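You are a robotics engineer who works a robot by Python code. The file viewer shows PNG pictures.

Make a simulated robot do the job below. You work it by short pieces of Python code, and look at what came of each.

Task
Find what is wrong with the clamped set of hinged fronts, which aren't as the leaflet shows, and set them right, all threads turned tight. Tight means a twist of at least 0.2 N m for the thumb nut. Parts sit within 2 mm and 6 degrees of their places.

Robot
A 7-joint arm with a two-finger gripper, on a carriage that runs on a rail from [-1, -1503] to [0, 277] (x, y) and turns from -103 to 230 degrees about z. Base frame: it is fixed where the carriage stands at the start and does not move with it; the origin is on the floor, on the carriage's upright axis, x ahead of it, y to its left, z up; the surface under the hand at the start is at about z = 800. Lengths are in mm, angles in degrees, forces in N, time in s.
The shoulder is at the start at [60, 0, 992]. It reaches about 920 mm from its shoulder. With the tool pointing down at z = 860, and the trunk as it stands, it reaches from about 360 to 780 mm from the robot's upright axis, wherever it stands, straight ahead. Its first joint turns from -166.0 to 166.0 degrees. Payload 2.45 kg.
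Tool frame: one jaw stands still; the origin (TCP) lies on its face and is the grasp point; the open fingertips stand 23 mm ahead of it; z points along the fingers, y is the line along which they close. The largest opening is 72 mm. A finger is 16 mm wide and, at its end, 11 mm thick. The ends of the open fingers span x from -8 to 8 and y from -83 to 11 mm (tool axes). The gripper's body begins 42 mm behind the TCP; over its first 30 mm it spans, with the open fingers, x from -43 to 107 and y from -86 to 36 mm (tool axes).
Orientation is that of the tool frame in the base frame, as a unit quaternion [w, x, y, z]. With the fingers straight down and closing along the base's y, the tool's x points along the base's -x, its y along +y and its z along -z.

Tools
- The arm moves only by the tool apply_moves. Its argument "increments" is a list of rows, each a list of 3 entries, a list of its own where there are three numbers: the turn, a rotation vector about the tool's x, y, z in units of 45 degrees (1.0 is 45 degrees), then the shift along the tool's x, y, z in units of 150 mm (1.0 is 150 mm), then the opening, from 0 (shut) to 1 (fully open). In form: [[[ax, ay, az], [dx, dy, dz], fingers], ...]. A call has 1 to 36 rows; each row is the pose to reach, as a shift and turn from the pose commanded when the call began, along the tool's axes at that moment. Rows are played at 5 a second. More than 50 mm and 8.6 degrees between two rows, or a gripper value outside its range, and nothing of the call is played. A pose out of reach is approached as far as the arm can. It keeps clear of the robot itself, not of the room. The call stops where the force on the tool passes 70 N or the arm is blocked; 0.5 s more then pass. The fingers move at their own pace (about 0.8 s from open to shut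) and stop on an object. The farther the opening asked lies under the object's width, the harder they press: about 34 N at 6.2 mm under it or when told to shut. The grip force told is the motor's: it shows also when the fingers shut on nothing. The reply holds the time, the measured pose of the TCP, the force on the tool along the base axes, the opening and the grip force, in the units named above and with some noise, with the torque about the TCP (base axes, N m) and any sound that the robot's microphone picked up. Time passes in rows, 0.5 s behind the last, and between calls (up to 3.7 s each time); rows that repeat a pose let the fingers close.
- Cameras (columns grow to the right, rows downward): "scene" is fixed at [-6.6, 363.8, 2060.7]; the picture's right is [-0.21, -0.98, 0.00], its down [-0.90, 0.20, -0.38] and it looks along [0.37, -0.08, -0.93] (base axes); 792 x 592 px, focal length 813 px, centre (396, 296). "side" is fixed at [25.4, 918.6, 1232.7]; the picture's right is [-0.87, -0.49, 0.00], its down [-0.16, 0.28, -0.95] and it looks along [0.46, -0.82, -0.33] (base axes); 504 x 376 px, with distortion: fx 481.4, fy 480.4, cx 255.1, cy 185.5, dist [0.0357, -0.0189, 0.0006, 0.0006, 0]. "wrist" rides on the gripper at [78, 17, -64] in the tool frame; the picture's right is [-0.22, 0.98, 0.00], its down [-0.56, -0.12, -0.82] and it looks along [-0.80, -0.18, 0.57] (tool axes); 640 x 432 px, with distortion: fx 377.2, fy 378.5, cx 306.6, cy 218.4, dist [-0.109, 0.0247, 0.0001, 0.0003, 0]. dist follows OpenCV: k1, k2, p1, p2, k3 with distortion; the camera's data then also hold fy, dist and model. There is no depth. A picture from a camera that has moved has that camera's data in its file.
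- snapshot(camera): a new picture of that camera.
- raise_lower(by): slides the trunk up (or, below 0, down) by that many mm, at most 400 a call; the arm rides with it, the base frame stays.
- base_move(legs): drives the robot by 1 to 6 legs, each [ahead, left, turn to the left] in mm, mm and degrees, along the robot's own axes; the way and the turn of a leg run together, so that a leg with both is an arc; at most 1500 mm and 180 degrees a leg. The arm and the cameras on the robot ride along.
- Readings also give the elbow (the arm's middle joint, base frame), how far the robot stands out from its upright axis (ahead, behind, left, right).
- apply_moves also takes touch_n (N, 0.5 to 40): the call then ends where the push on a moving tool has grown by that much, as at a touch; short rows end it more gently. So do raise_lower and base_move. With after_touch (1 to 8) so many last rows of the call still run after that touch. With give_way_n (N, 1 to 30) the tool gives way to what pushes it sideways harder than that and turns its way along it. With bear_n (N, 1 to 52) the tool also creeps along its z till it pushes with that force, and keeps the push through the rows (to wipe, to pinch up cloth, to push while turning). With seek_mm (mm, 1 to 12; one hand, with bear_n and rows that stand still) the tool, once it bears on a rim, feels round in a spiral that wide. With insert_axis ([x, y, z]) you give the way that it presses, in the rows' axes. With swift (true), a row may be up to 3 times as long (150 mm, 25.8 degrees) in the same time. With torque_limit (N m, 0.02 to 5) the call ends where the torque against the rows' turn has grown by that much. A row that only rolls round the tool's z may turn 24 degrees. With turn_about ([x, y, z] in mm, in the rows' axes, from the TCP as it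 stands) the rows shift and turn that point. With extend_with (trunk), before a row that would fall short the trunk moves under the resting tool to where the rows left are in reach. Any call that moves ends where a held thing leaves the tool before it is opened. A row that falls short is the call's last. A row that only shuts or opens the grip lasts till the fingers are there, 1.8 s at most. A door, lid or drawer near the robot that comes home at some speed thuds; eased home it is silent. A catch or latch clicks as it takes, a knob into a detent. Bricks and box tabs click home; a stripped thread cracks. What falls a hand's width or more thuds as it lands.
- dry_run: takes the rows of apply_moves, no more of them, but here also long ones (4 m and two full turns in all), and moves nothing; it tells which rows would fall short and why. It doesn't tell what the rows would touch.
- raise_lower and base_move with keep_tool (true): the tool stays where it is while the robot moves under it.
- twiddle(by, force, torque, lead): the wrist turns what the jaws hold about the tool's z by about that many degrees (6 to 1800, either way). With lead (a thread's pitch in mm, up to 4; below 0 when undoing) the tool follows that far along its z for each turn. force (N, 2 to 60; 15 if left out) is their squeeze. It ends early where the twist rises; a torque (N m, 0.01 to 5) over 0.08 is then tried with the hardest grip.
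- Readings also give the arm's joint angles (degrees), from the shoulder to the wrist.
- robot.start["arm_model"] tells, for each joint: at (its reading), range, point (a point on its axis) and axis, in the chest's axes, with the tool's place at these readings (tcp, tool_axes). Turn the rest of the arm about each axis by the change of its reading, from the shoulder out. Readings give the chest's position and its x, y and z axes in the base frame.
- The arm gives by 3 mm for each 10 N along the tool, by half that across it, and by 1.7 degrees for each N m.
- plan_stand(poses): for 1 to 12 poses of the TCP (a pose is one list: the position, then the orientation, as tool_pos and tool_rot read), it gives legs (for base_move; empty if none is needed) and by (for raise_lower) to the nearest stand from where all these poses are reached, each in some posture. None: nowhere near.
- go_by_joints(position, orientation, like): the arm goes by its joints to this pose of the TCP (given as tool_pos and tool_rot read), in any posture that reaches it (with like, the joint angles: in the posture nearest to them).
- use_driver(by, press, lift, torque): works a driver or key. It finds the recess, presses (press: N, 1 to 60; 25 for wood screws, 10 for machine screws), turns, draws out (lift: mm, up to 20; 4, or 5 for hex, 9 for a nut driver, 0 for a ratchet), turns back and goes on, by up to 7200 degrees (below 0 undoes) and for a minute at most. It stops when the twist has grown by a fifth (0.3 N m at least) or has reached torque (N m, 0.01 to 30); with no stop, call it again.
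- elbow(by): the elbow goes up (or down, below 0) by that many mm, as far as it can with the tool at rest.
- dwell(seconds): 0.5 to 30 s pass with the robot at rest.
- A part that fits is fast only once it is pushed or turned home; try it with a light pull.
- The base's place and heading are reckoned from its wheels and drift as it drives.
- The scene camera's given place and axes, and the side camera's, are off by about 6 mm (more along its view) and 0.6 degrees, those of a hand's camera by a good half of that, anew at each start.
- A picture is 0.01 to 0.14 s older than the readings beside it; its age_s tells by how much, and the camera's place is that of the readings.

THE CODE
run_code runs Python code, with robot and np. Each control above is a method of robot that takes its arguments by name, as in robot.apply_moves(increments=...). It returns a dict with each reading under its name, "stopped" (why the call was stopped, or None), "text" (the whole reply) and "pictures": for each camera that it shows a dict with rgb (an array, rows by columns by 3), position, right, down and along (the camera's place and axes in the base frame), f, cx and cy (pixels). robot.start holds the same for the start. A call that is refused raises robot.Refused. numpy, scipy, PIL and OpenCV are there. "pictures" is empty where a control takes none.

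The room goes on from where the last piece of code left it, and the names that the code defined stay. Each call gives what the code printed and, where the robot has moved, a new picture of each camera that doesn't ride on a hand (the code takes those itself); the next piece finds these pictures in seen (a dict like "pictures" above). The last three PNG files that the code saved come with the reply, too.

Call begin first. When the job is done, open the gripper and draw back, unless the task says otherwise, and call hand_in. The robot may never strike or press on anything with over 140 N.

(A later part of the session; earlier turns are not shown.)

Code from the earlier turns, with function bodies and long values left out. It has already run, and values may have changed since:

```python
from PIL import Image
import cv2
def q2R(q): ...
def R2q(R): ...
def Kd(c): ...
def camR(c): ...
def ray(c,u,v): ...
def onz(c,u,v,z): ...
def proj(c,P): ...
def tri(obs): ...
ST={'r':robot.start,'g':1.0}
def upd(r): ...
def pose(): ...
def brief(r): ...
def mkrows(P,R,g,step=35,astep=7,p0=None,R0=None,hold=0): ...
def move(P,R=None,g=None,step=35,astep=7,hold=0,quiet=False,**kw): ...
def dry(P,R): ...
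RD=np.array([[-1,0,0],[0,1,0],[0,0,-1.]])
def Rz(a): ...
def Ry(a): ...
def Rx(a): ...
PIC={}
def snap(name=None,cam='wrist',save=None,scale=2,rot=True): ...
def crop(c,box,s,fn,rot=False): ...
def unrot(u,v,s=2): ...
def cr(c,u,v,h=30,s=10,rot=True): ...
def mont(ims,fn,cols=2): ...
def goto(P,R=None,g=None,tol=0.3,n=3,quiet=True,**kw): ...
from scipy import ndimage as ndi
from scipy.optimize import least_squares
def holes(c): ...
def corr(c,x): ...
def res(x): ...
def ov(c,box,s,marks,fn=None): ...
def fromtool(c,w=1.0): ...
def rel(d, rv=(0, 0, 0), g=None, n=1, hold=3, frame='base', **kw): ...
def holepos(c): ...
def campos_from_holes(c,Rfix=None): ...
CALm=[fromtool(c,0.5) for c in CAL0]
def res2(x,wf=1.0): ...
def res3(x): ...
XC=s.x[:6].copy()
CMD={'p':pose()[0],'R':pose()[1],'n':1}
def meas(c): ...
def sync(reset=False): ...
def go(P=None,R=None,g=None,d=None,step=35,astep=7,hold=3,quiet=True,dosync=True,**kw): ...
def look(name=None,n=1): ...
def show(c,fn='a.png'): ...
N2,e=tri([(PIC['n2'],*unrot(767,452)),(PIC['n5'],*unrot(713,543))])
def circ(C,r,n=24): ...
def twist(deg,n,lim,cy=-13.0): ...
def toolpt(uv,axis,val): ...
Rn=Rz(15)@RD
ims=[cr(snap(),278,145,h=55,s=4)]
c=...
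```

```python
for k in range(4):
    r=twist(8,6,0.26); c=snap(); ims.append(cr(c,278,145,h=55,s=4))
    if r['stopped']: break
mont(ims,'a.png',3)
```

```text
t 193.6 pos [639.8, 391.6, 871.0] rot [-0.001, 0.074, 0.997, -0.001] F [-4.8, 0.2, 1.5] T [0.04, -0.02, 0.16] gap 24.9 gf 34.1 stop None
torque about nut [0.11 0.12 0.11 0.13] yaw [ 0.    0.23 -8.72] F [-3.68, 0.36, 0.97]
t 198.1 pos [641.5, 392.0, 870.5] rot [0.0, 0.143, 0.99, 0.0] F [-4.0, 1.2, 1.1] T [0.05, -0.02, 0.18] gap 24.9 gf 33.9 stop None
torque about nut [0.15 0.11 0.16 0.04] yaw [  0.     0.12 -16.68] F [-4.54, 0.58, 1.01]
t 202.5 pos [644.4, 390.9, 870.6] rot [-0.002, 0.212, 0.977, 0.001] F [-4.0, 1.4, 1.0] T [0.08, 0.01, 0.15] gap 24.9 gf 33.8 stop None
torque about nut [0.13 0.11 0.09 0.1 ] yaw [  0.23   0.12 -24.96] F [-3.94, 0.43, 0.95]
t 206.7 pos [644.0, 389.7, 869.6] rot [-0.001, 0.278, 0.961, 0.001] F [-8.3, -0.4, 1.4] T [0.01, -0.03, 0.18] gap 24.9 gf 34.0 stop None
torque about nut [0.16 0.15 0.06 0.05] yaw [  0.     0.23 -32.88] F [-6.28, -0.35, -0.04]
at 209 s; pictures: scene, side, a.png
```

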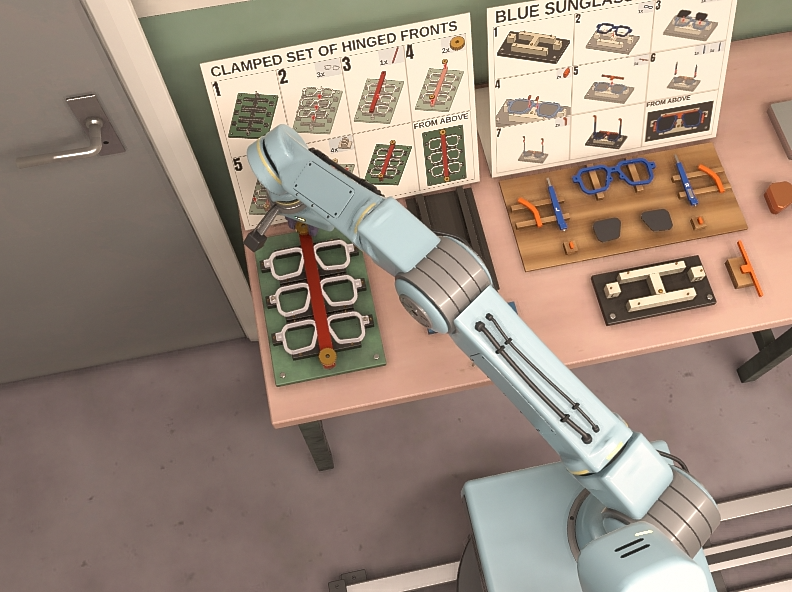

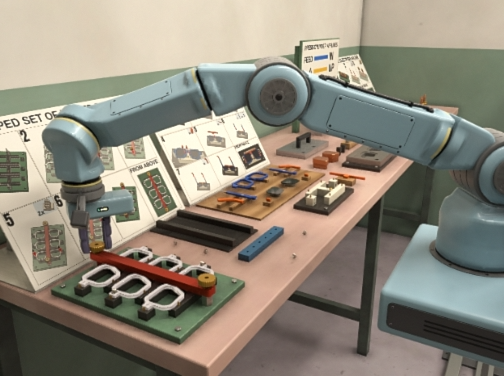

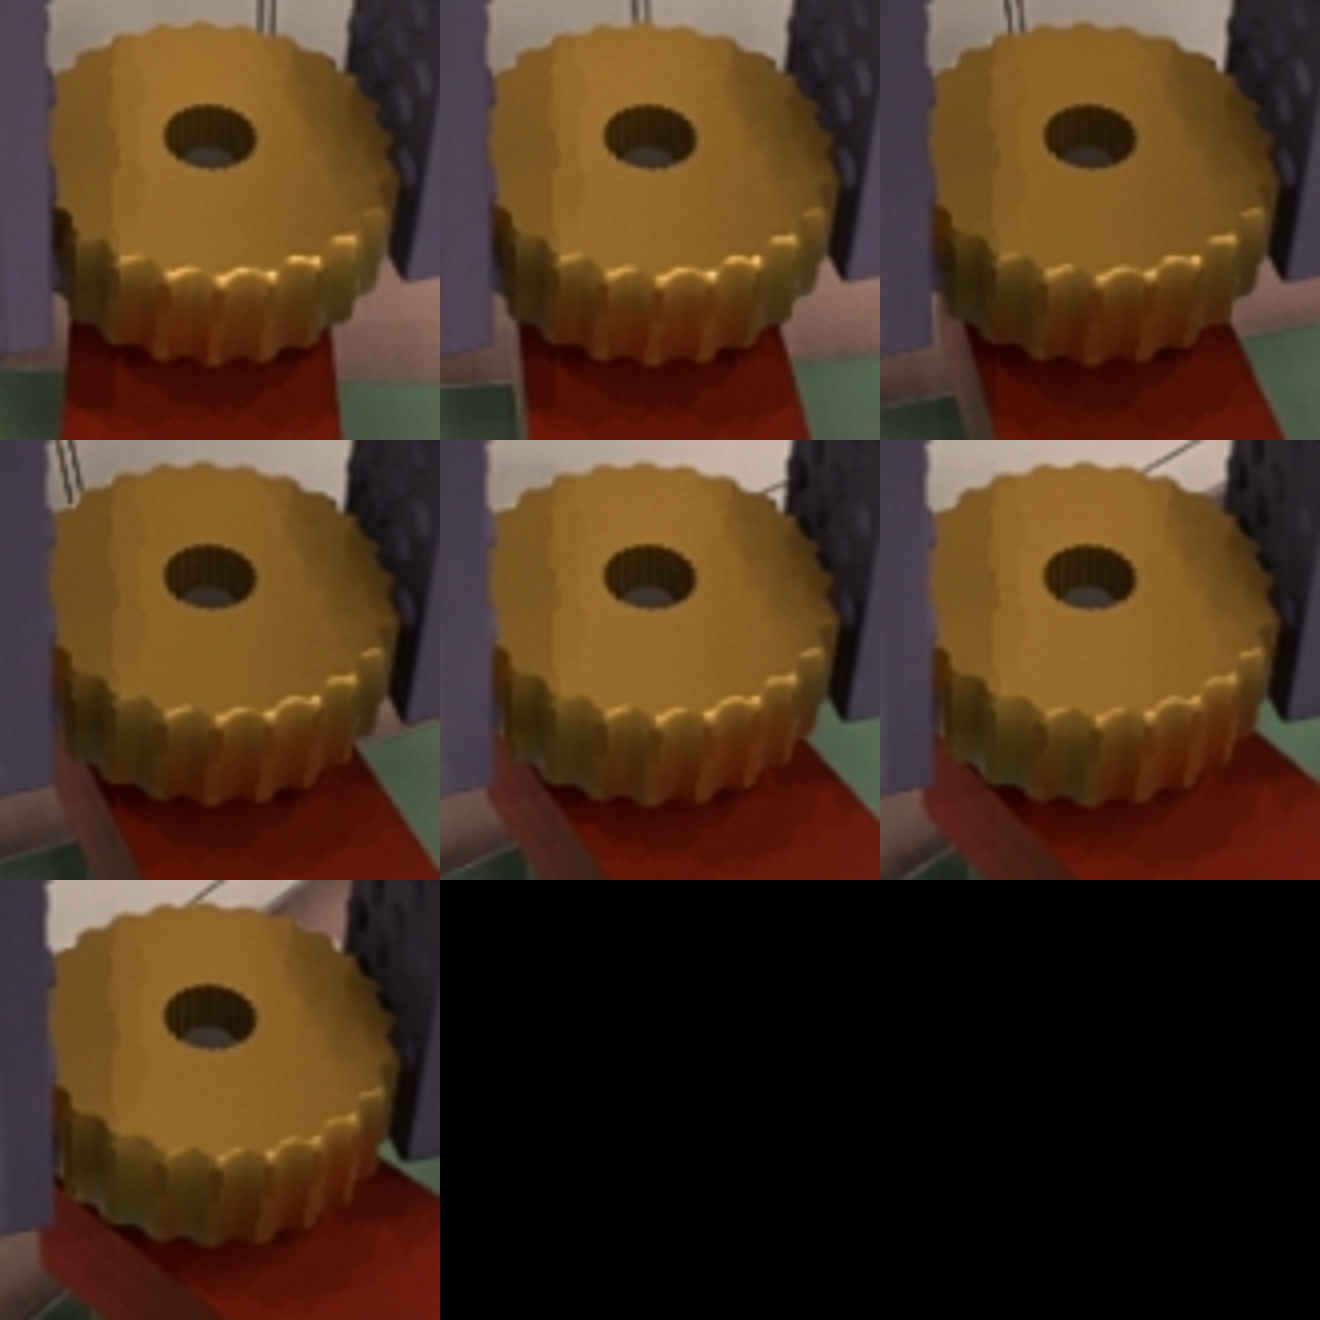

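```python
sync(True)
go(g=0.52,hold=4)
go(d=CMD['R']@np.array([0,3,0]))
Rn=Rz(12)@RD
go(d=[0,0,18])
go(N2+Rn@[-0.8,16,0]+[0.8,0,32],Rn)
go(N2+Rn@[-0.8,16,0]+[0.8,0,14],Rn,step=10,touch_n=5,quiet=False)
c=look('g7'); 
def nutuv(c):
    im=c['rgb'].astype(float); box=im[140:185,245:300]; g=box.sum(2); m=g<0.55*np.median(g)
    l,n=ndi.label(m); k=l==(np.argmax(ndi.sum(m,l,range(1,n+1)))+1); yy,xx=np.nonzero(k)
    return 245+(xx.min()+xx.max())/2,140+(yy.min()+yy.max())/2
t=toolpt(nutuv(c),2,14); print(nutuv(c),t)
go(d=Rn@[t[0]-0.3,t[1]+12.7,0],quiet=False)
r=go(g=0.0,hold=5,dosync=False,quiet=False)
ims=[cr(snap(),278,145,h=55,s=4)]
for k in range(5):
    r=twist(8,6,0.26,-12.5); c=snap(); ims.append(cr(c,278,145,h=55,s=4))
    if r['stopped']: break
mont(ims,'a.png',3)
```

```text
t 215.9 pos [637.4, 394.7, 871.0] rot [0.002, -0.102, 0.995, 0.002] F [0.5, 0.2, -0.1] T [0.0, 0.05, -0.02] gap 37.5 gf 0.1 stop None
(np.float64(268.0), np.float64(160.5)) [  1.65 -15.72  14.  ]
t 216.8 pos [637.4, 391.8, 870.3] rot [0.003, -0.102, 0.995, 0.002] F [-0.3, 2.4, 0.2] T [0.0, -0.02, -0.01] gap 37.5 gf 0.1 stop None
t 218.6 pos [637.3, 391.3, 870.4] rot [0.001, -0.104, 0.995, -0.001] F [0.0, 0.9, -0.3] T [0.02, 0.01, 0.04] gap 24.6 gf 34.1 stop None
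t 219.8 pos [637.8, 391.4, 870.4] rot [0.001, -0.084, 0.996, -0.001] F [0.0, 1.1, 0.1] T [0.0, 0.01, 0.02] gap 24.6 gf 33.6 stop stopped in row 3: the torque grew by the amount asked; the commanded pose is now the measured one
torque about nut [ 0.    0.04 -0.    0.01] yaw [-0.11 -0.11  9.76] F [0.17, -0.3, -0.07]
at 222 s; pictures: scene, side, a.png
```

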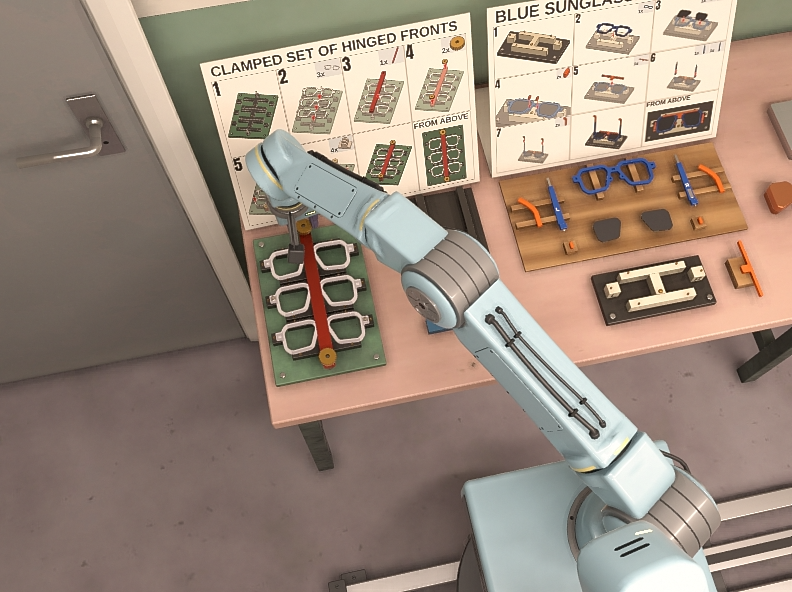

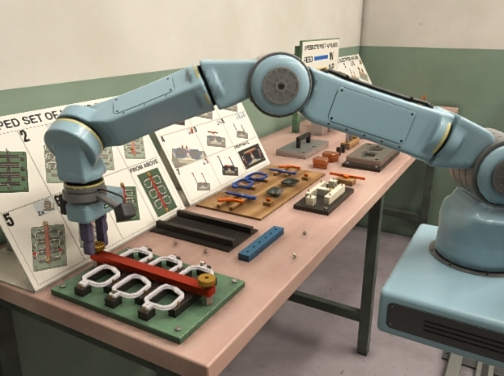

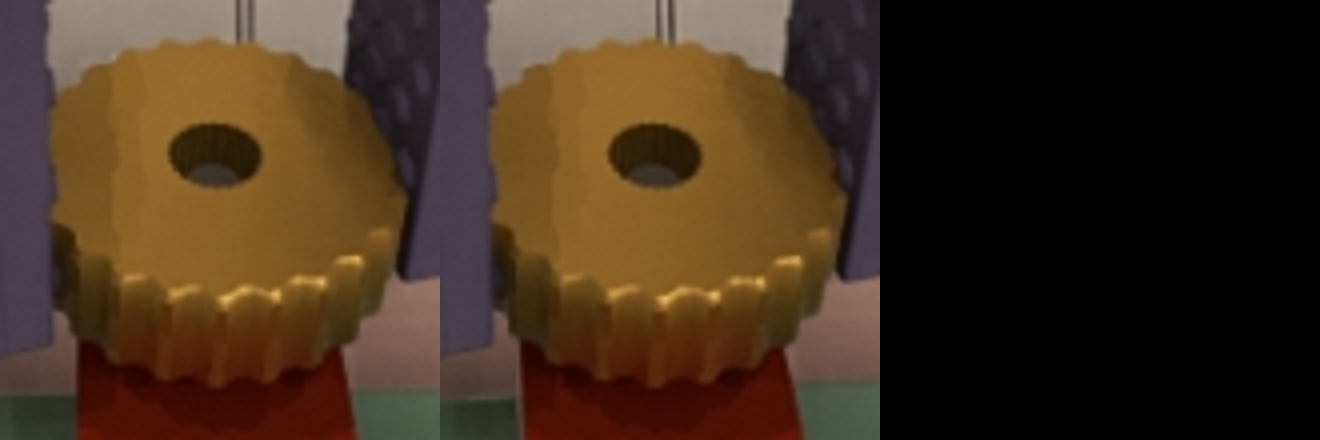

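```python
for k in range(4):
    r=twist(8,12,0.31,-12.5); c=snap(); ims.append(cr(c,278,145,h=55,s=4))
    if r['stopped']: break
mont(ims,'a.png',3)
```

```text
t 225.9 pos [640.0, 391.6, 870.5] rot [0.001, -0.022, 1.0, -0.001] F [1.3, 0.8, -0.1] T [0.02, 0.02, 0.33] gap 24.6 gf 33.9 stop None
torque about nut [0.25 0.17 0.1  0.08] yaw [-0.23 -0.11  1.83] F [0.63, 0.02, 0.42]
t 232.6 pos [640.4, 390.5, 871.1] rot [0.0, 0.05, 0.999, -0.001] F [1.3, -0.1, -0.2] T [-0.01, 0.0, 0.38] gap 24.6 gf 34.3 stop None
torque about nut [0.13 0.13 0.12 0.08] yaw [-0.23 -0.11 -6.19] F [0.81, 0.24, 0.34]
t 239.5 pos [642.1, 391.1, 871.1] rot [0.001, 0.117, 0.993, -0.002] F [-0.5, -0.5, 0.6] T [0.02, -0.01, 0.36] gap 24.6 gf 33.8 stop None
torque about nut [0.17 0.1  0.08 0.08] yaw [ -0.34  -0.23 -14.01] F [0.89, -0.1, 0.1]
t 246.0 pos [643.9, 390.8, 871.0] rot [0.002, 0.186, 0.983, -0.002] F [1.3, -1.0, -0.7] T [-0.03, -0.01, 0.31] gap 24.6 gf 33.6 stop None
torque about nut [0.18 0.21 0.1  0.03] yaw [ -0.35  -0.23 -22.15] F [0.04, -0.34, -0.03]
at 248 s; pictures: scene, side, a.png
```

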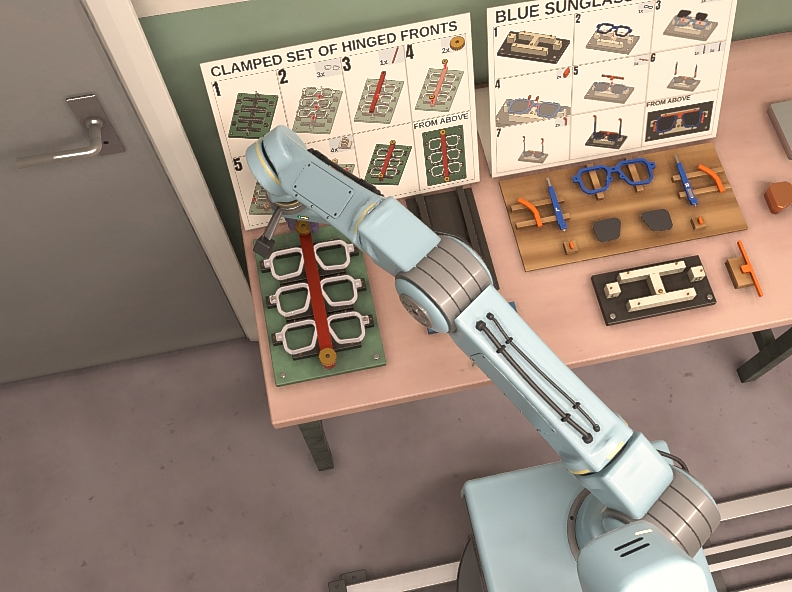

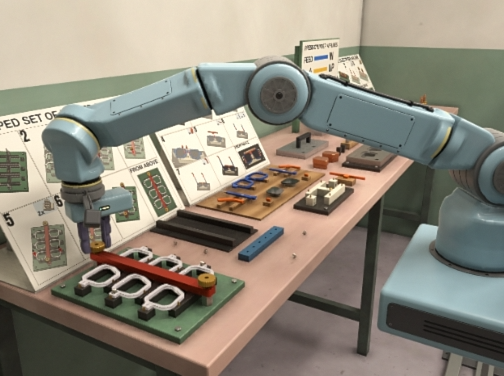

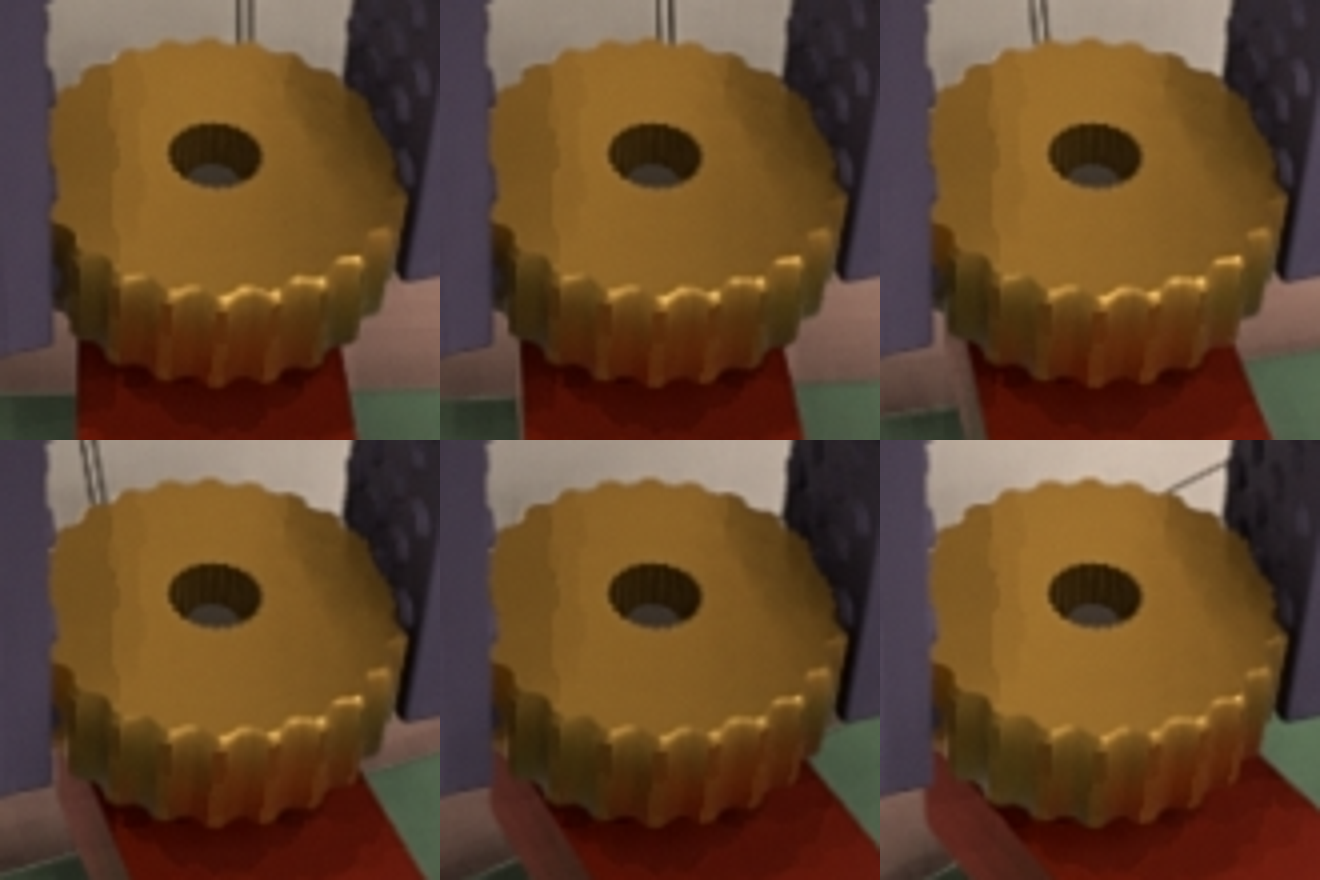

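```python
print(r['text'])
KNOWN=set(robot.start.keys())|{'mean force',"joints allow a turn about the tool's z of"}
def upd(r):
    if 'tool_pos' in r: ST['r']=r
    ex={k:v for k,v in r.items() if k not in KNOWN}
    if ex: print('EXTRA',ex)
    return r
sync(True)
go(g=0.52,hold=4)
go(d=CMD['R']@np.array([0,3,0])); go(d=[0,0,40],quiet=False)
# rough hinge places
print(tri([(PIC['g4'] if False else corr(fromtool(PIC['t3'],.5),XC),*unrot(750,550)),(PIC['g1'],*unrot(1060,364))]))
print(tri([(corr(fromtool(PIC['j2'],.5),XC),*unrot(1163,667)),(PIC['n6'],*unrot(324,328))]))
def cc(i): return corr(CALm[i],XC)
for i,uv in ((3,(107,34)),(6,(394,33)),(9,(286,148))): print(onz(cc(i),*uv,803))
for i,uv in ((2,(117,147)),(3,(224,193)),(9,(497,37))): print(onz(cc(i),*uv,803))
```

```text
time_s: 246.0
tool_pos: [643.9, 390.8, 871.0]
tool_rot: [0.002, 0.186, 0.983, -0.002]
contact_force: [1.3, -1.0, -0.7]
wrist_torque: [-0.03, -0.01, 0.31]
finger_gap: 24.6
gripper_force: 33.6
joint angles: [-34.6, 65.3, -2.3, 44.5, -22.1, 83.3, 30.5]
elbow: [376.3, 217.8, 1126.6]
joints allow a turn about the tool's z of: [170.0, -210.0]
trunk travel left (down, up): [-475.0, 115.0]
robot x, y, heading: [-2.2, 0.5, -0.2]
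stands out: [693.0, 228.0, 487.0, 1713.0]
chest position: [1.0, -0.4, 991.7]
chest axes: [[1.0, 0.0, -0.0001], [0.0, 1.0, 0.0], [0.0001, 0.0, 1.0]]
t 251.4 pos [646.0, 392.9, 910.1] rot [0.002, 0.192, 0.981, -0.003] F [0.5, 0.3, 1.0] T [0.0, 0.03, -0.02] gap 37.4 gf 0.0 stop None
(array([519.67, 221.65, 802.85]), [array([0., 0.]), array([-0., -0.])])
(array([591.66, 224.04, 805.96]), [array([-0. ,  0.3]), array([-0.2, -0.1])])
[361.75 152.42 803.  ]
[362.11 151.88 803.  ]
[362.22 152.66 803.  ]
[388.54  45.61 803.  ]
[389.23  45.09 803.  ]
[388.86  44.07 803.  ]
at 251 s; pictures: scene, side
```

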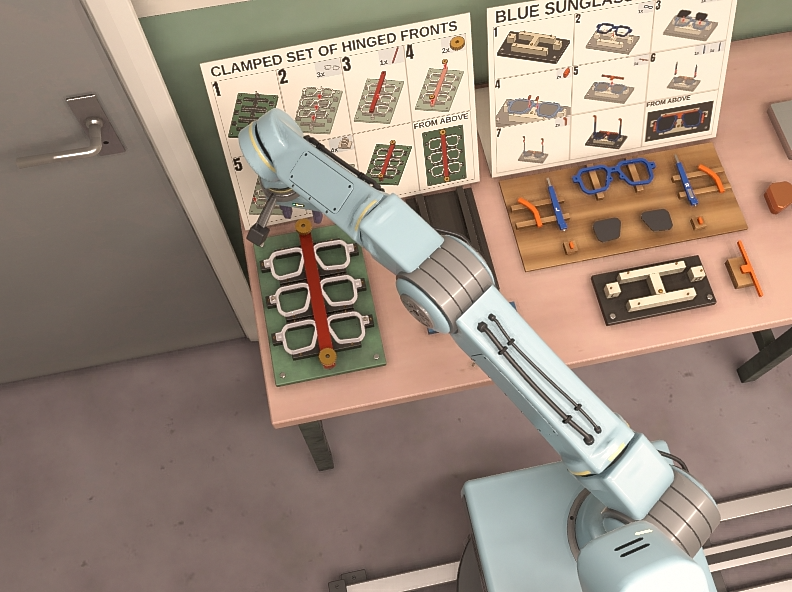

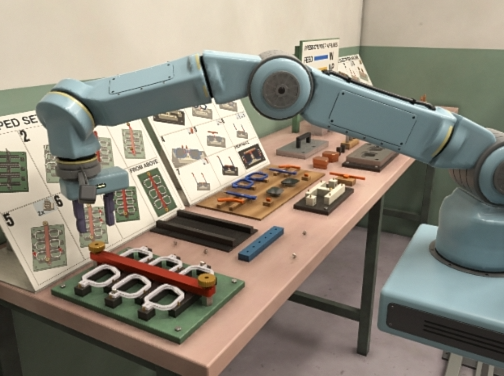

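```python
HG={'A':np.array([519.7,221.7,803.]),'B':np.array([591.7,224,803.]),'C':np.array([362,152.4,803.]),'D':np.array([388.9,45,803.])}
def up(z=900):
    p=CMD['p'].copy(); p[2]=max(p[2],z); return go(p,hold=0)
go([560,330,920],RD,g=0.4,hold=0)
go([400,170,900],RD,hold=0)
def viewat(P,R,t,name,n=3):
    go(np.array(P)-R@np.array(t,float),R,hold=4)
    c=look(name,n); return c
def crP(c,P,h=24,s=12): 
    u,v=proj(c,P)[0]; return cr(c,u,v,h,s)
ims=[]
for i,(yaw,pit,t) in enumerate([(0,0,(15,-10,38)),(0,-25,(30,-10,25)),(45,0,(15,-10,38)),(90,0,(15,-10,38)),(-45,0,(15,-10,38)),(-90,0,(15,-10,38))]):
    R=Rz(yaw)@Ry(pit)@RD
    print(HG['C']-R@np.array(t,float))
    c=viewat(HG['C'],R,t,'C%d'%i); ims.append(crP(c,HG['C'],20,11))
mont(ims,'a.png',3)
```

```text
[377.  162.4 841. ]
[378.62 162.4  838.34]
[365.54 170.08 841.  ]
[352.  167.4 841. ]
[379.68 148.86 841.  ]
[372.  137.4 841. ]
at 270 s; pictures: scene, side, a.png
```

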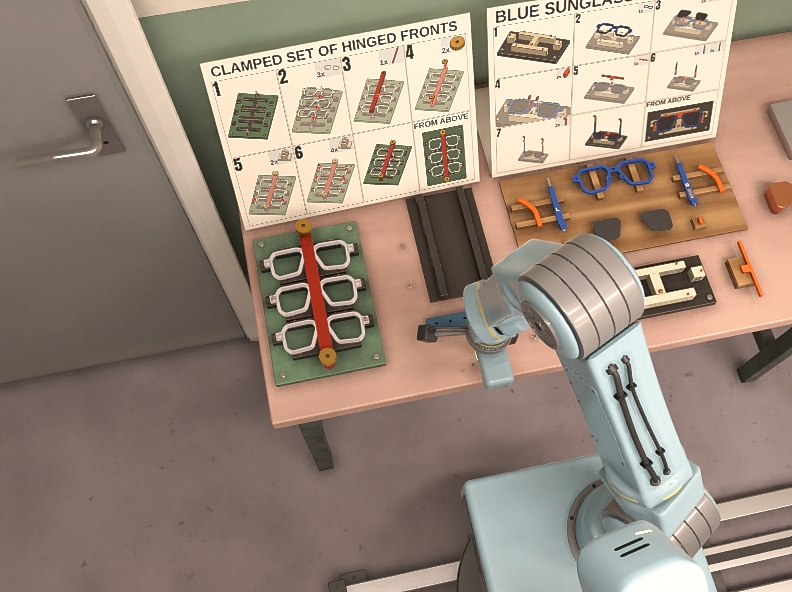

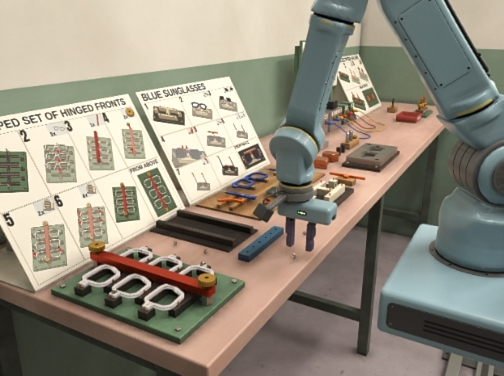

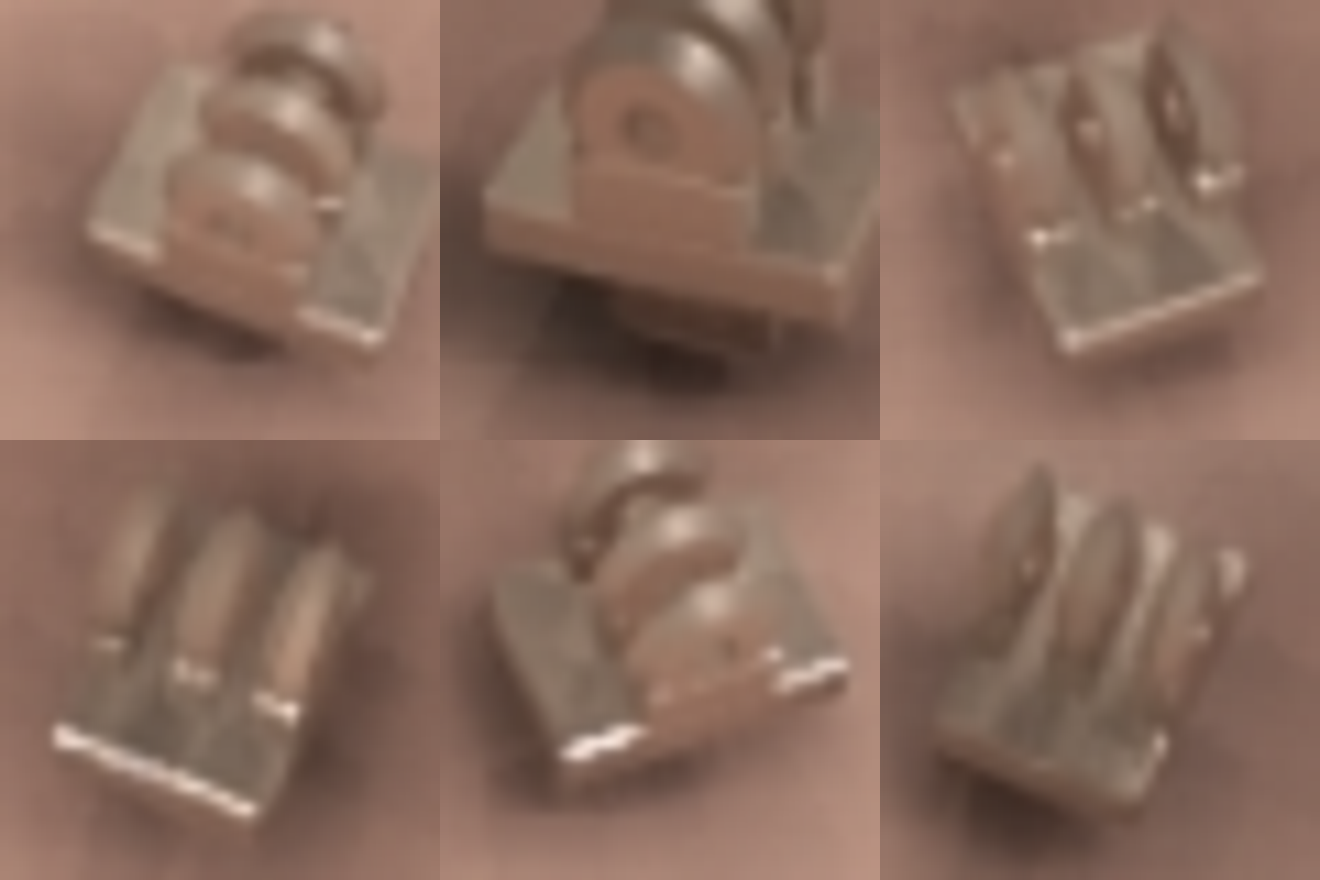

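```python
def uncr(c,P,X,Y,h,s):
    u,v=np.round(proj(c,P)[0]); return np.array([u+h-X/s-0.5,v+h-Y/s-0.5])
clicks={0:[(-1,1,90,232),(-1,-1,380,338),(1,1,175,65)],1:[(-1,1,47,200),(-1,-1,398,275)],2:[(-1,-1,190,345),(1,-1,382,275),(-1,1,75,95)],3:[(-1,-1,55,295),(1,-1,255,372),(1,1,372,135)],4:[(-1,1,125,312),(-1,-1,405,222),(1,1,55,135)],5:[(1,1,55,265),(-1,1,260,345),(-1,-1,363,120)]}
def shifted(c,d):
    e=dict(c); e['position']=c['position']+d; return e
def f(x):
    out=[]
    for i,L in clicks.items():
        c=PIC['C%d'%i]
        for a,b,X,Y in L:
            P=x[:3]+Rz(x[3])@[a*x[4]/2,b*x[5]/2,0]
            out+=list((proj(shifted(c,x[6+3*i:9+3*i]),P)[0]-uncr(c,HG['C'],X,Y,20,11))/0.5)
    return np.concatenate([out,x[6:]/0.4])
s=least_squares(f,np.concatenate([[362,152,804,-25,6,8],np.zeros(18)])); print(s.x[:6],s.cost); print(s.x[6:].reshape(-1,3))
xC=s.x.copy()
def box(x0,x1,y0,y1,z0,z1):
    V=np.array([[x,y,z] for x in (x0,x1) for y in (y0,y1) for z in (z0,z1)])
    return [(V[i],V[j]) for i in range(8) for j in range(i+1,8) if bin(i^j).count('1')==1]
def hingewire(W=6,L=8,t=1,r=2,kz=2,aw=3,al=4,ah=3):
    E=box(-W/2,W/2,-L/2,L/2,-t,0)+box(-aw/2,aw/2,-al/2,al/2,-t-ah,-t)
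    for a in (-W/2,W/2):
        p=[np.array([a,r,0])]+[np.array([a,r*np.cos(q),kz+r*np.sin(q)]) for q in np.linspace(0,np.pi,9)]+[np.array([a,-r,0])]
        E+=list(zip(p[:-1],p[1:]))
    return E
def wire(c,P,items,h=24,s=12,gain=1):
    u,v=np.round(proj(c,P)[0]).astype(int)
    im=np.array(cr(c,u,v,h,s))
    if gain!=1:
        m=im.reshape(-1,3).mean(0); im=np.clip((im-m)*gain+140,0,255).astype(np.uint8)
    for E,T,R,col in items:
        for p,q in E:
            a,b=proj(c,[T+R@p,T+R@q]); 
            A=((np.array([u,v])+h-a-0.5)*s*16).astype(int);B=((np.array([u,v])+h-b-0.5)*s*16).astype(int)
            cv2.line(im,tuple(map(int,A)),tuple(map(int,B)),col,1,cv2.LINE_AA,4)
    return Image.fromarray(im)
mont([wire(shifted(PIC['C%d'%i],xC[6+3*i:9+3*i]),xC[:3],[(hingewire(xC[4],xC[5]),xC[:3],Rz(xC[3]),(0,255,0))],27,12,1.8) for i in (0,1,3,4)],'a.png',2)
```

```text
[361.8  151.69 804.12 -38.26   5.63   7.92] 8.773034025016637
[[ 0.43  0.62  0.08]
 [-0.01  0.29 -0.19]
 [-0.27 -0.35 -0.23]
 [-0.06 -0.01 -0.04]
 [-0.07 -0.18  0.1 ]
 [-0.02 -0.37  0.28]]
at 270 s; pictures: a.png
```

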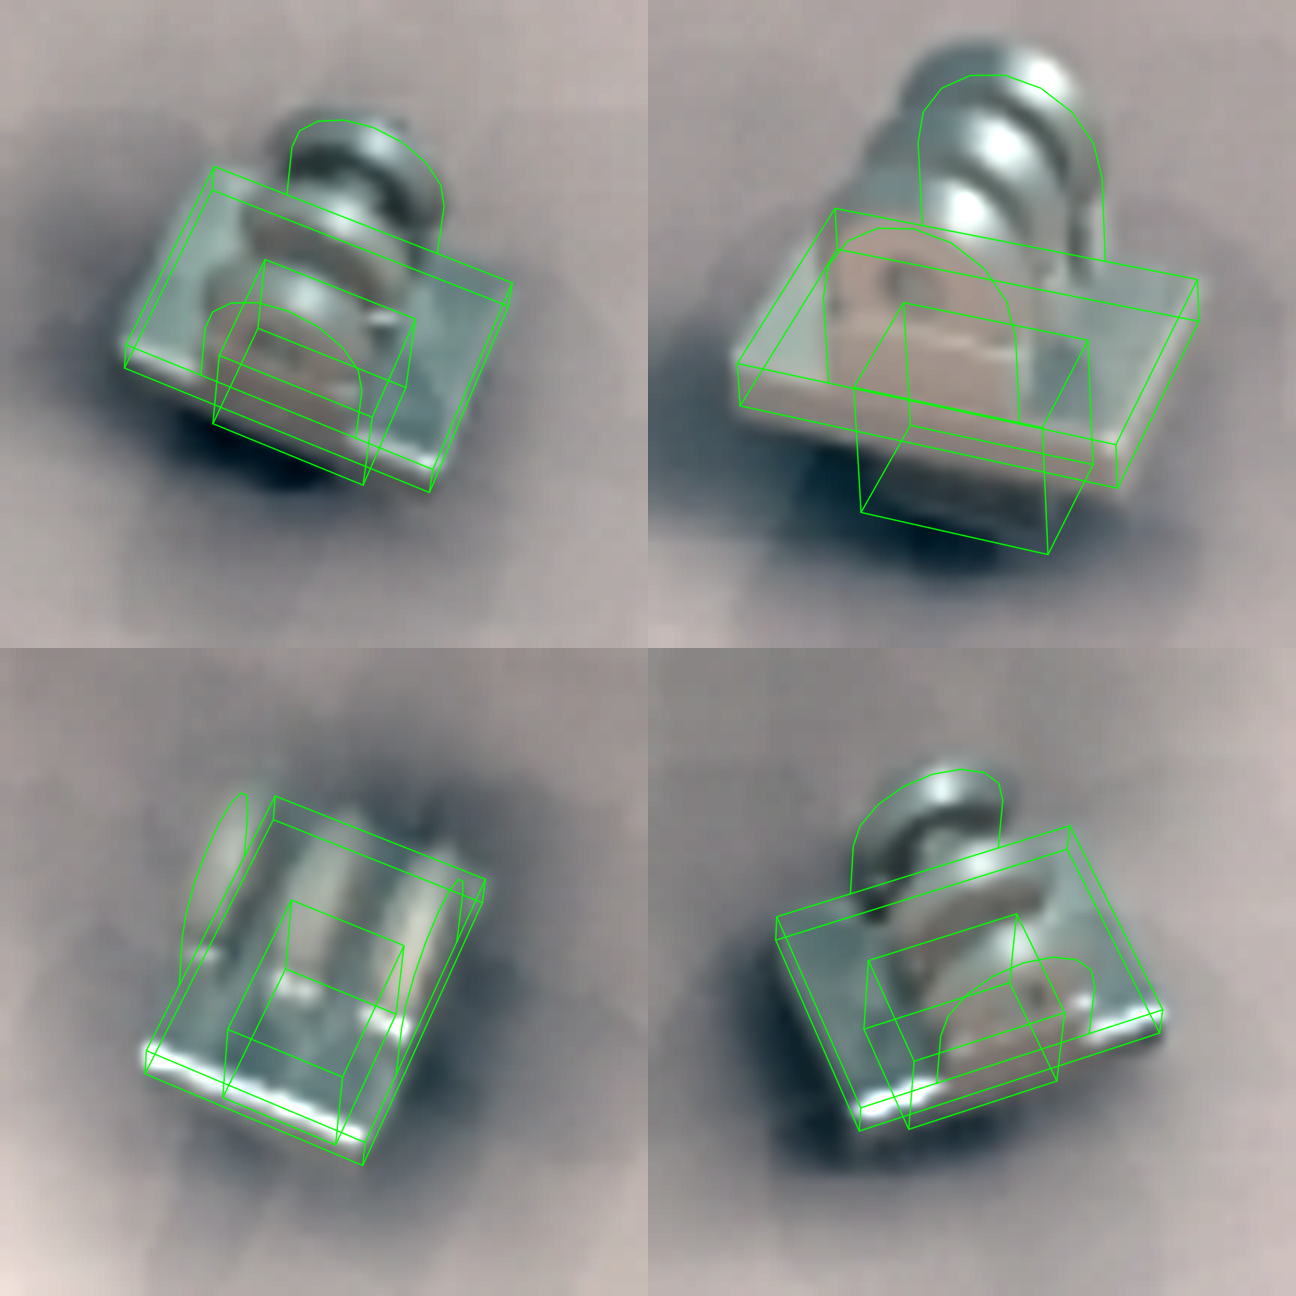

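```python
up(900)
PK={'NL':np.array([463.3,449,830.]),'ML':np.array([529.9,449,830.]),'FL':np.array([596.5,449,830.]),'NR':np.array([463.3,309.4,830.]),'MR':np.array([529.9,309.4,830.]),'FR':np.array([596.5,309.4,830.])}
go([470,435,905],Rz(-90)@RD,hold=0)
ims=[];ims2=[]
for i,yaw in enumerate((-90,-45,0)):
    R=Rz(yaw)@RD
    for k,L in (('NL',ims),('ML',ims2)):
        c=viewat(PK[k],R,(15,-10,42),'%s%d'%(k,i)); L.append(crP(c,PK[k],24,9))
mont(ims+ims2,'a.png',3)
```

```text
at 282 s; pictures: scene, side, a.png
```

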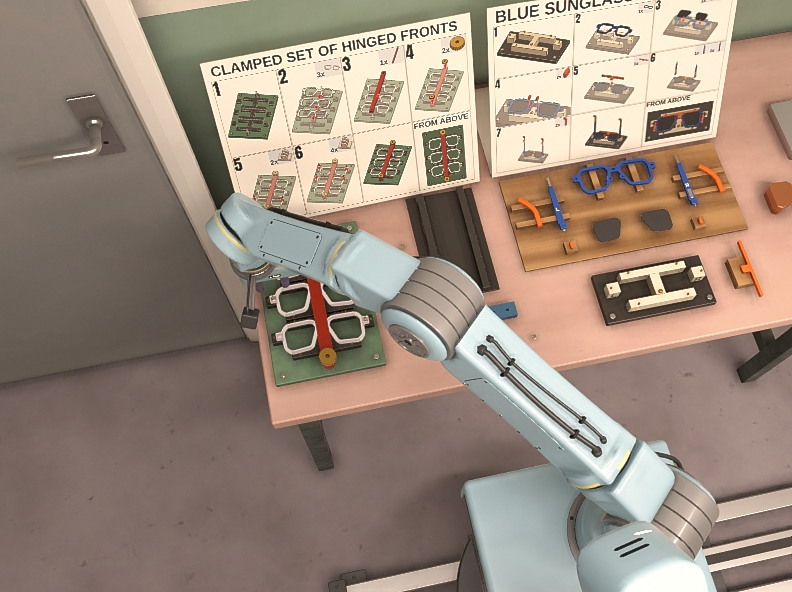

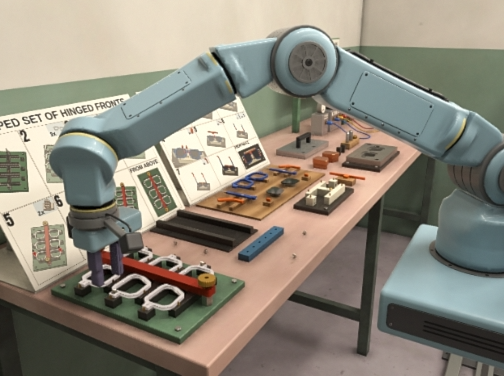

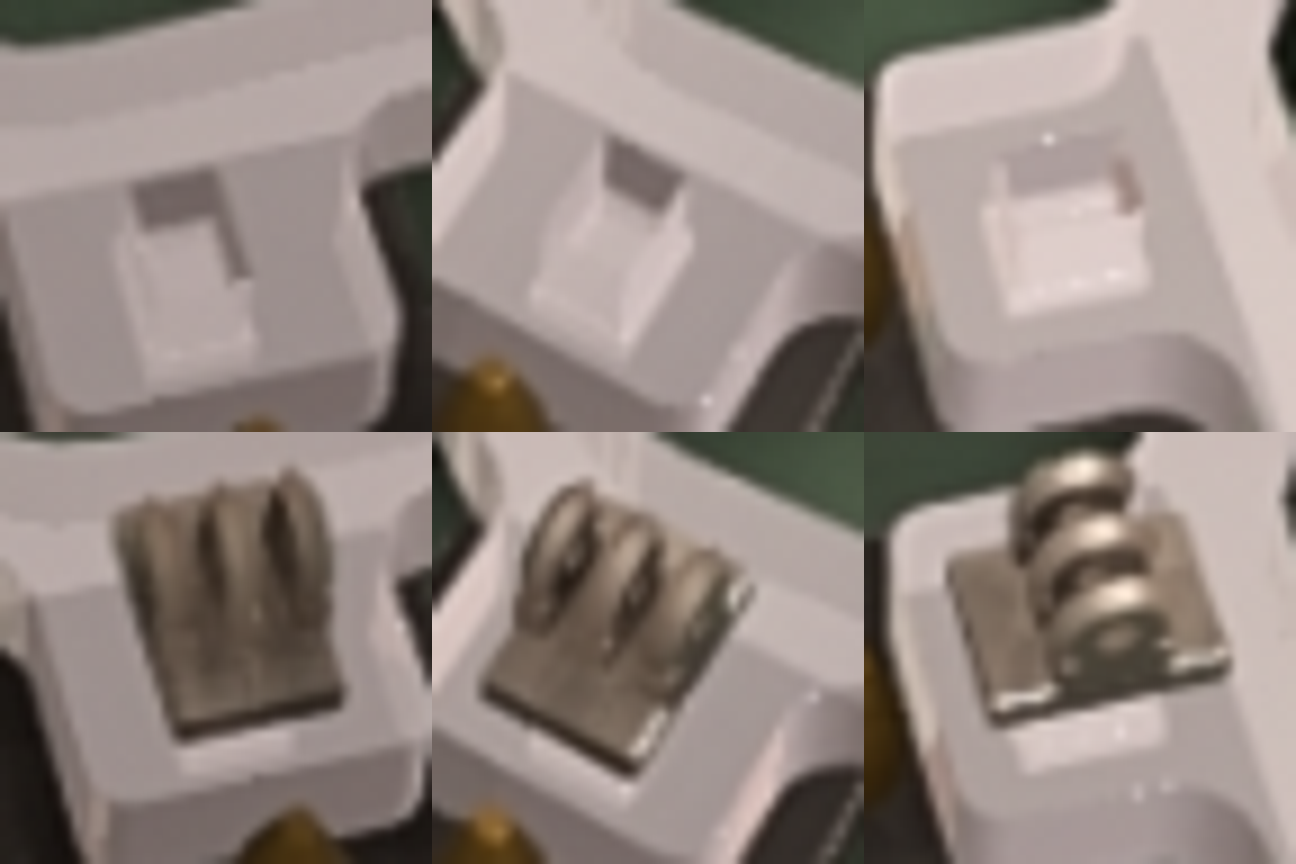

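```python
def enh(im,lo=130,hi=215):
    a=np.array(im.convert('L')).astype(float); return Image.fromarray(np.clip((a-lo)/(hi-lo)*255,0,255).astype(np.uint8)).convert('RGB')
c=viewat(PK['NL'],RD,(28,-10,42),'NL3',5)
mont([enh(crP(PIC['NL%d'%i],PK['NL'],22,15),110,215) for i in range(4)],'a.png',2)
```

```text
at 284 s; pictures: scene, side, a.png
```

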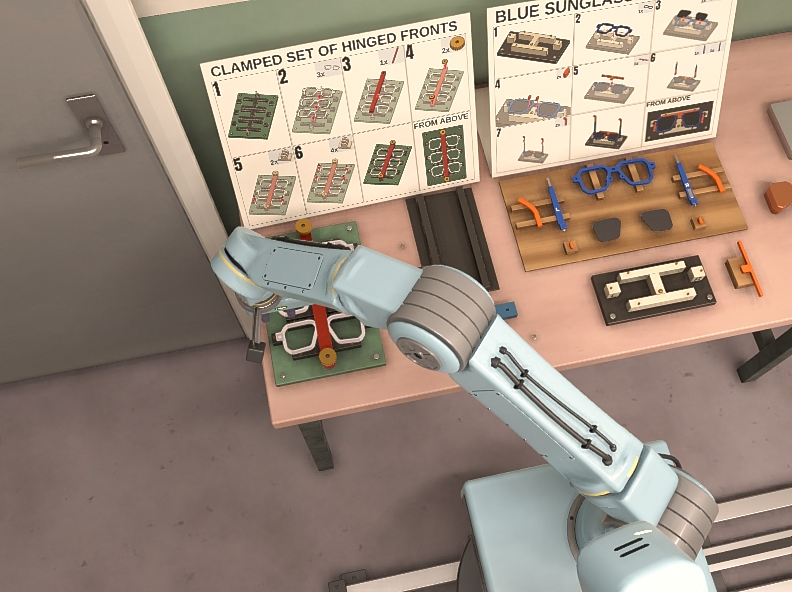

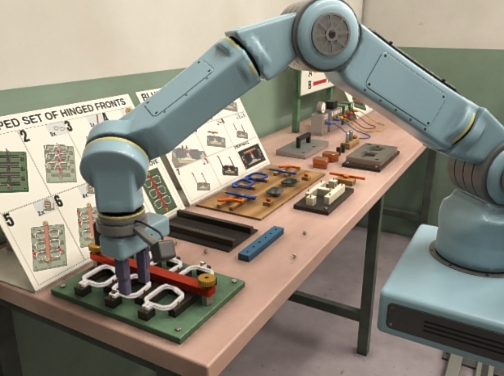

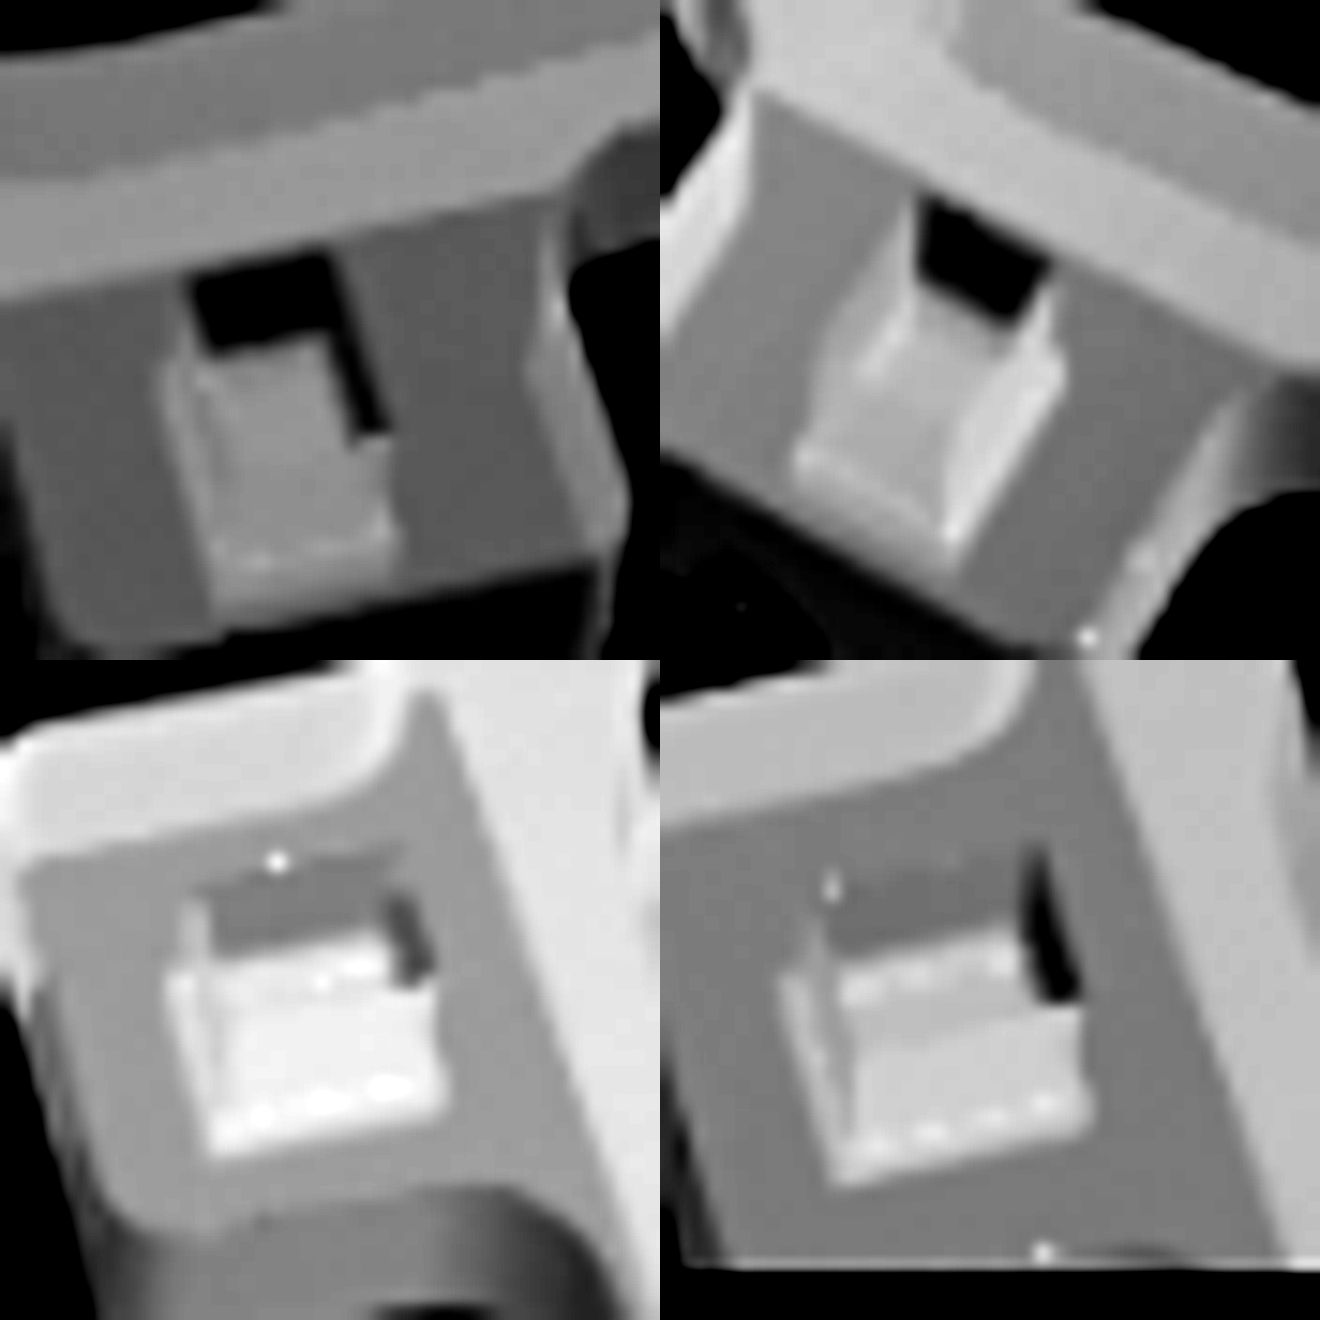

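```python
def fitrect(pref,Pc,clicks,h,s_,x0,fix=None,sig=0.4):
    ids=list(clicks); 
    def f(x):
        out=[]
        for n,i in enumerate(ids):
            c=PIC['%s%s'%(pref,i)]
            for a,b,X,Y in clicks[i]:
                P=x[:3]+Rz(x[3])@[a*x[4]/2,b*x[5]/2,0]
                out+=list((proj(shifted(c,x[6+3*n:9+3*n]),P)[0]-uncr(c,Pc,X,Y,h,s_))/0.5)
        ex=[(x[k]-v)/w for k,(v,w) in (fix or {}).items()]
        return np.concatenate([out,x[6:]/sig,ex])
    s=least_squares(f,np.concatenate([x0,np.zeros(3*len(ids))])); print(pref,s.x[:6],'cost',round(s.cost,1),'shifts',s.x[6:]); return s.x
xNL=fitrect('NL',PK['NL'],{0:[(1,-1,188,278),(-1,-1,332,248),(-1,1,390,435)],1:[(1,-1,265,195),(-1,-1,395,262)],2:[(1,1,195,230),(1,-1,400,188),(-1,-1,435,315)],3:[(1,-1,375,185),(-1,-1,420,340),(1,1,168,225)]},22,15,[463,449,830,0,3,4])
xML=fitrect('ML',PK['ML'],{0:[(1,1,175,290),(-1,1,340,253),(1,-1,112,88)],1:[(1,1,53,248),(-1,1,203,326),(-1,-1,318,156)],2:[(1,1,84,123),(-1,1,131,268),(-1,-1,364,223),(1,-1,316,80)]},24,9,[530,449,831,0,5.6,8])
```

```text
NL [464.2  449.19 830.05  -1.11   3.04   4.19] cost 2.2 shifts [ 0.08 -0.19  0.07 -0.03 -0.01 -0.   -0.17  0.23 -0.17  0.13 -0.03  0.1 ]
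ML [529.9  449.24 832.07  -0.55   5.6    7.81] cost 6.6 shifts [ 0.29  0.21 -0.18 -0.33 -0.63  0.34  0.04  0.42 -0.16]
at 284 s; pictures: none, as the robot has not moved
```

```python
def reg(c1,uv1,c2,uv2,h=34,excl=17):
    g1=cv2.cvtColor(c1['rgb'],cv2.COLOR_RGB2GRAY).astype(np.float32); g2=cv2.cvtColor(c2['rgb'],cv2.COLOR_RGB2GRAY).astype(np.float32)
    yy,xx=np.mgrid[-h:h+1,-h:h+1]; m=(np.maximum(abs(xx),abs(yy-2))>excl)&(uv1[1]+yy>2)&(uv2[1]+yy>4)&(uv1[1]+yy<105)
    a=ndi.map_coordinates(g1,[uv1[1]+yy[m],uv1[0]+xx[m]],order=1)
    def f(d):
        b=ndi.map_coordinates(g2,[uv2[1]+d[1]+yy[m],uv2[0]+d[0]+xx[m]],order=1); return (a-a.mean())/a.std()-(b-b.mean())/b.std()
    best=min([(np.sum(f((i,j))**2),i,j) for i in range(-6,7) for j in range(-6,7)])
    s=least_squares(f,np.array(best[1:],float)+0.1,diff_step=None,x_scale=1); return np.array(uv2)+s.x-uv1,np.mean(s.fun**2)
mlc={0:[(1,1,175,290),(-1,1,340,253),(1,-1,112,88)],1:[(1,1,53,248),(-1,1,203,326),(-1,-1,318,156)],2:[(1,1,84,123),(-1,1,131,268),(-1,-1,364,223),(1,-1,316,80)]}
ob=[]
for i in range(3):
    c1=PIC['NL%d'%i];c2=PIC['ML%d'%i]
    d,e=reg(c1,proj(c1,PK['NL'])[0],c2,proj(c2,PK['ML'])[0]); print(d,e)
    for a,b,X,Y in mlc[i]: ob.append((shifted(c1,xNL[6+3*i:9+3*i]),a,b,uncr(c2,PK['ML'],X,Y,24,9)-d))
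s=least_squares(lambda x:np.concatenate([proj(c,x[:3]+Rz(x[3])@[a*x[4]/2,b*x[5]/2,0])[0]-uv for c,a,b,uv in ob]),[464,449,831,0,5.6,8])
print(s.x,s.x[:3]-xNL[:3],np.std(s.fun))
# low view of the seated hinge
up(880)
R=Rz(0)@Ry(-22)@RD
c=viewat(PK['ML'],R,(25,-10,32),'MLlow',4); print(CMD['p'])
crP(c,PK['ML'],36,14).save('a.png')
```

```text
[-5.9   5.16] 0.018176874
[-0.17 -2.63] 0.019671103
[-3.79 -0.8 ] 0.041222457
[464.22 449.24 831.44  -0.2    5.69   7.87] [0.02 0.05 1.39] 0.44599069109943573
[541.11 459.09 869.05]
at 286 s; pictures: scene, side, a.png
```

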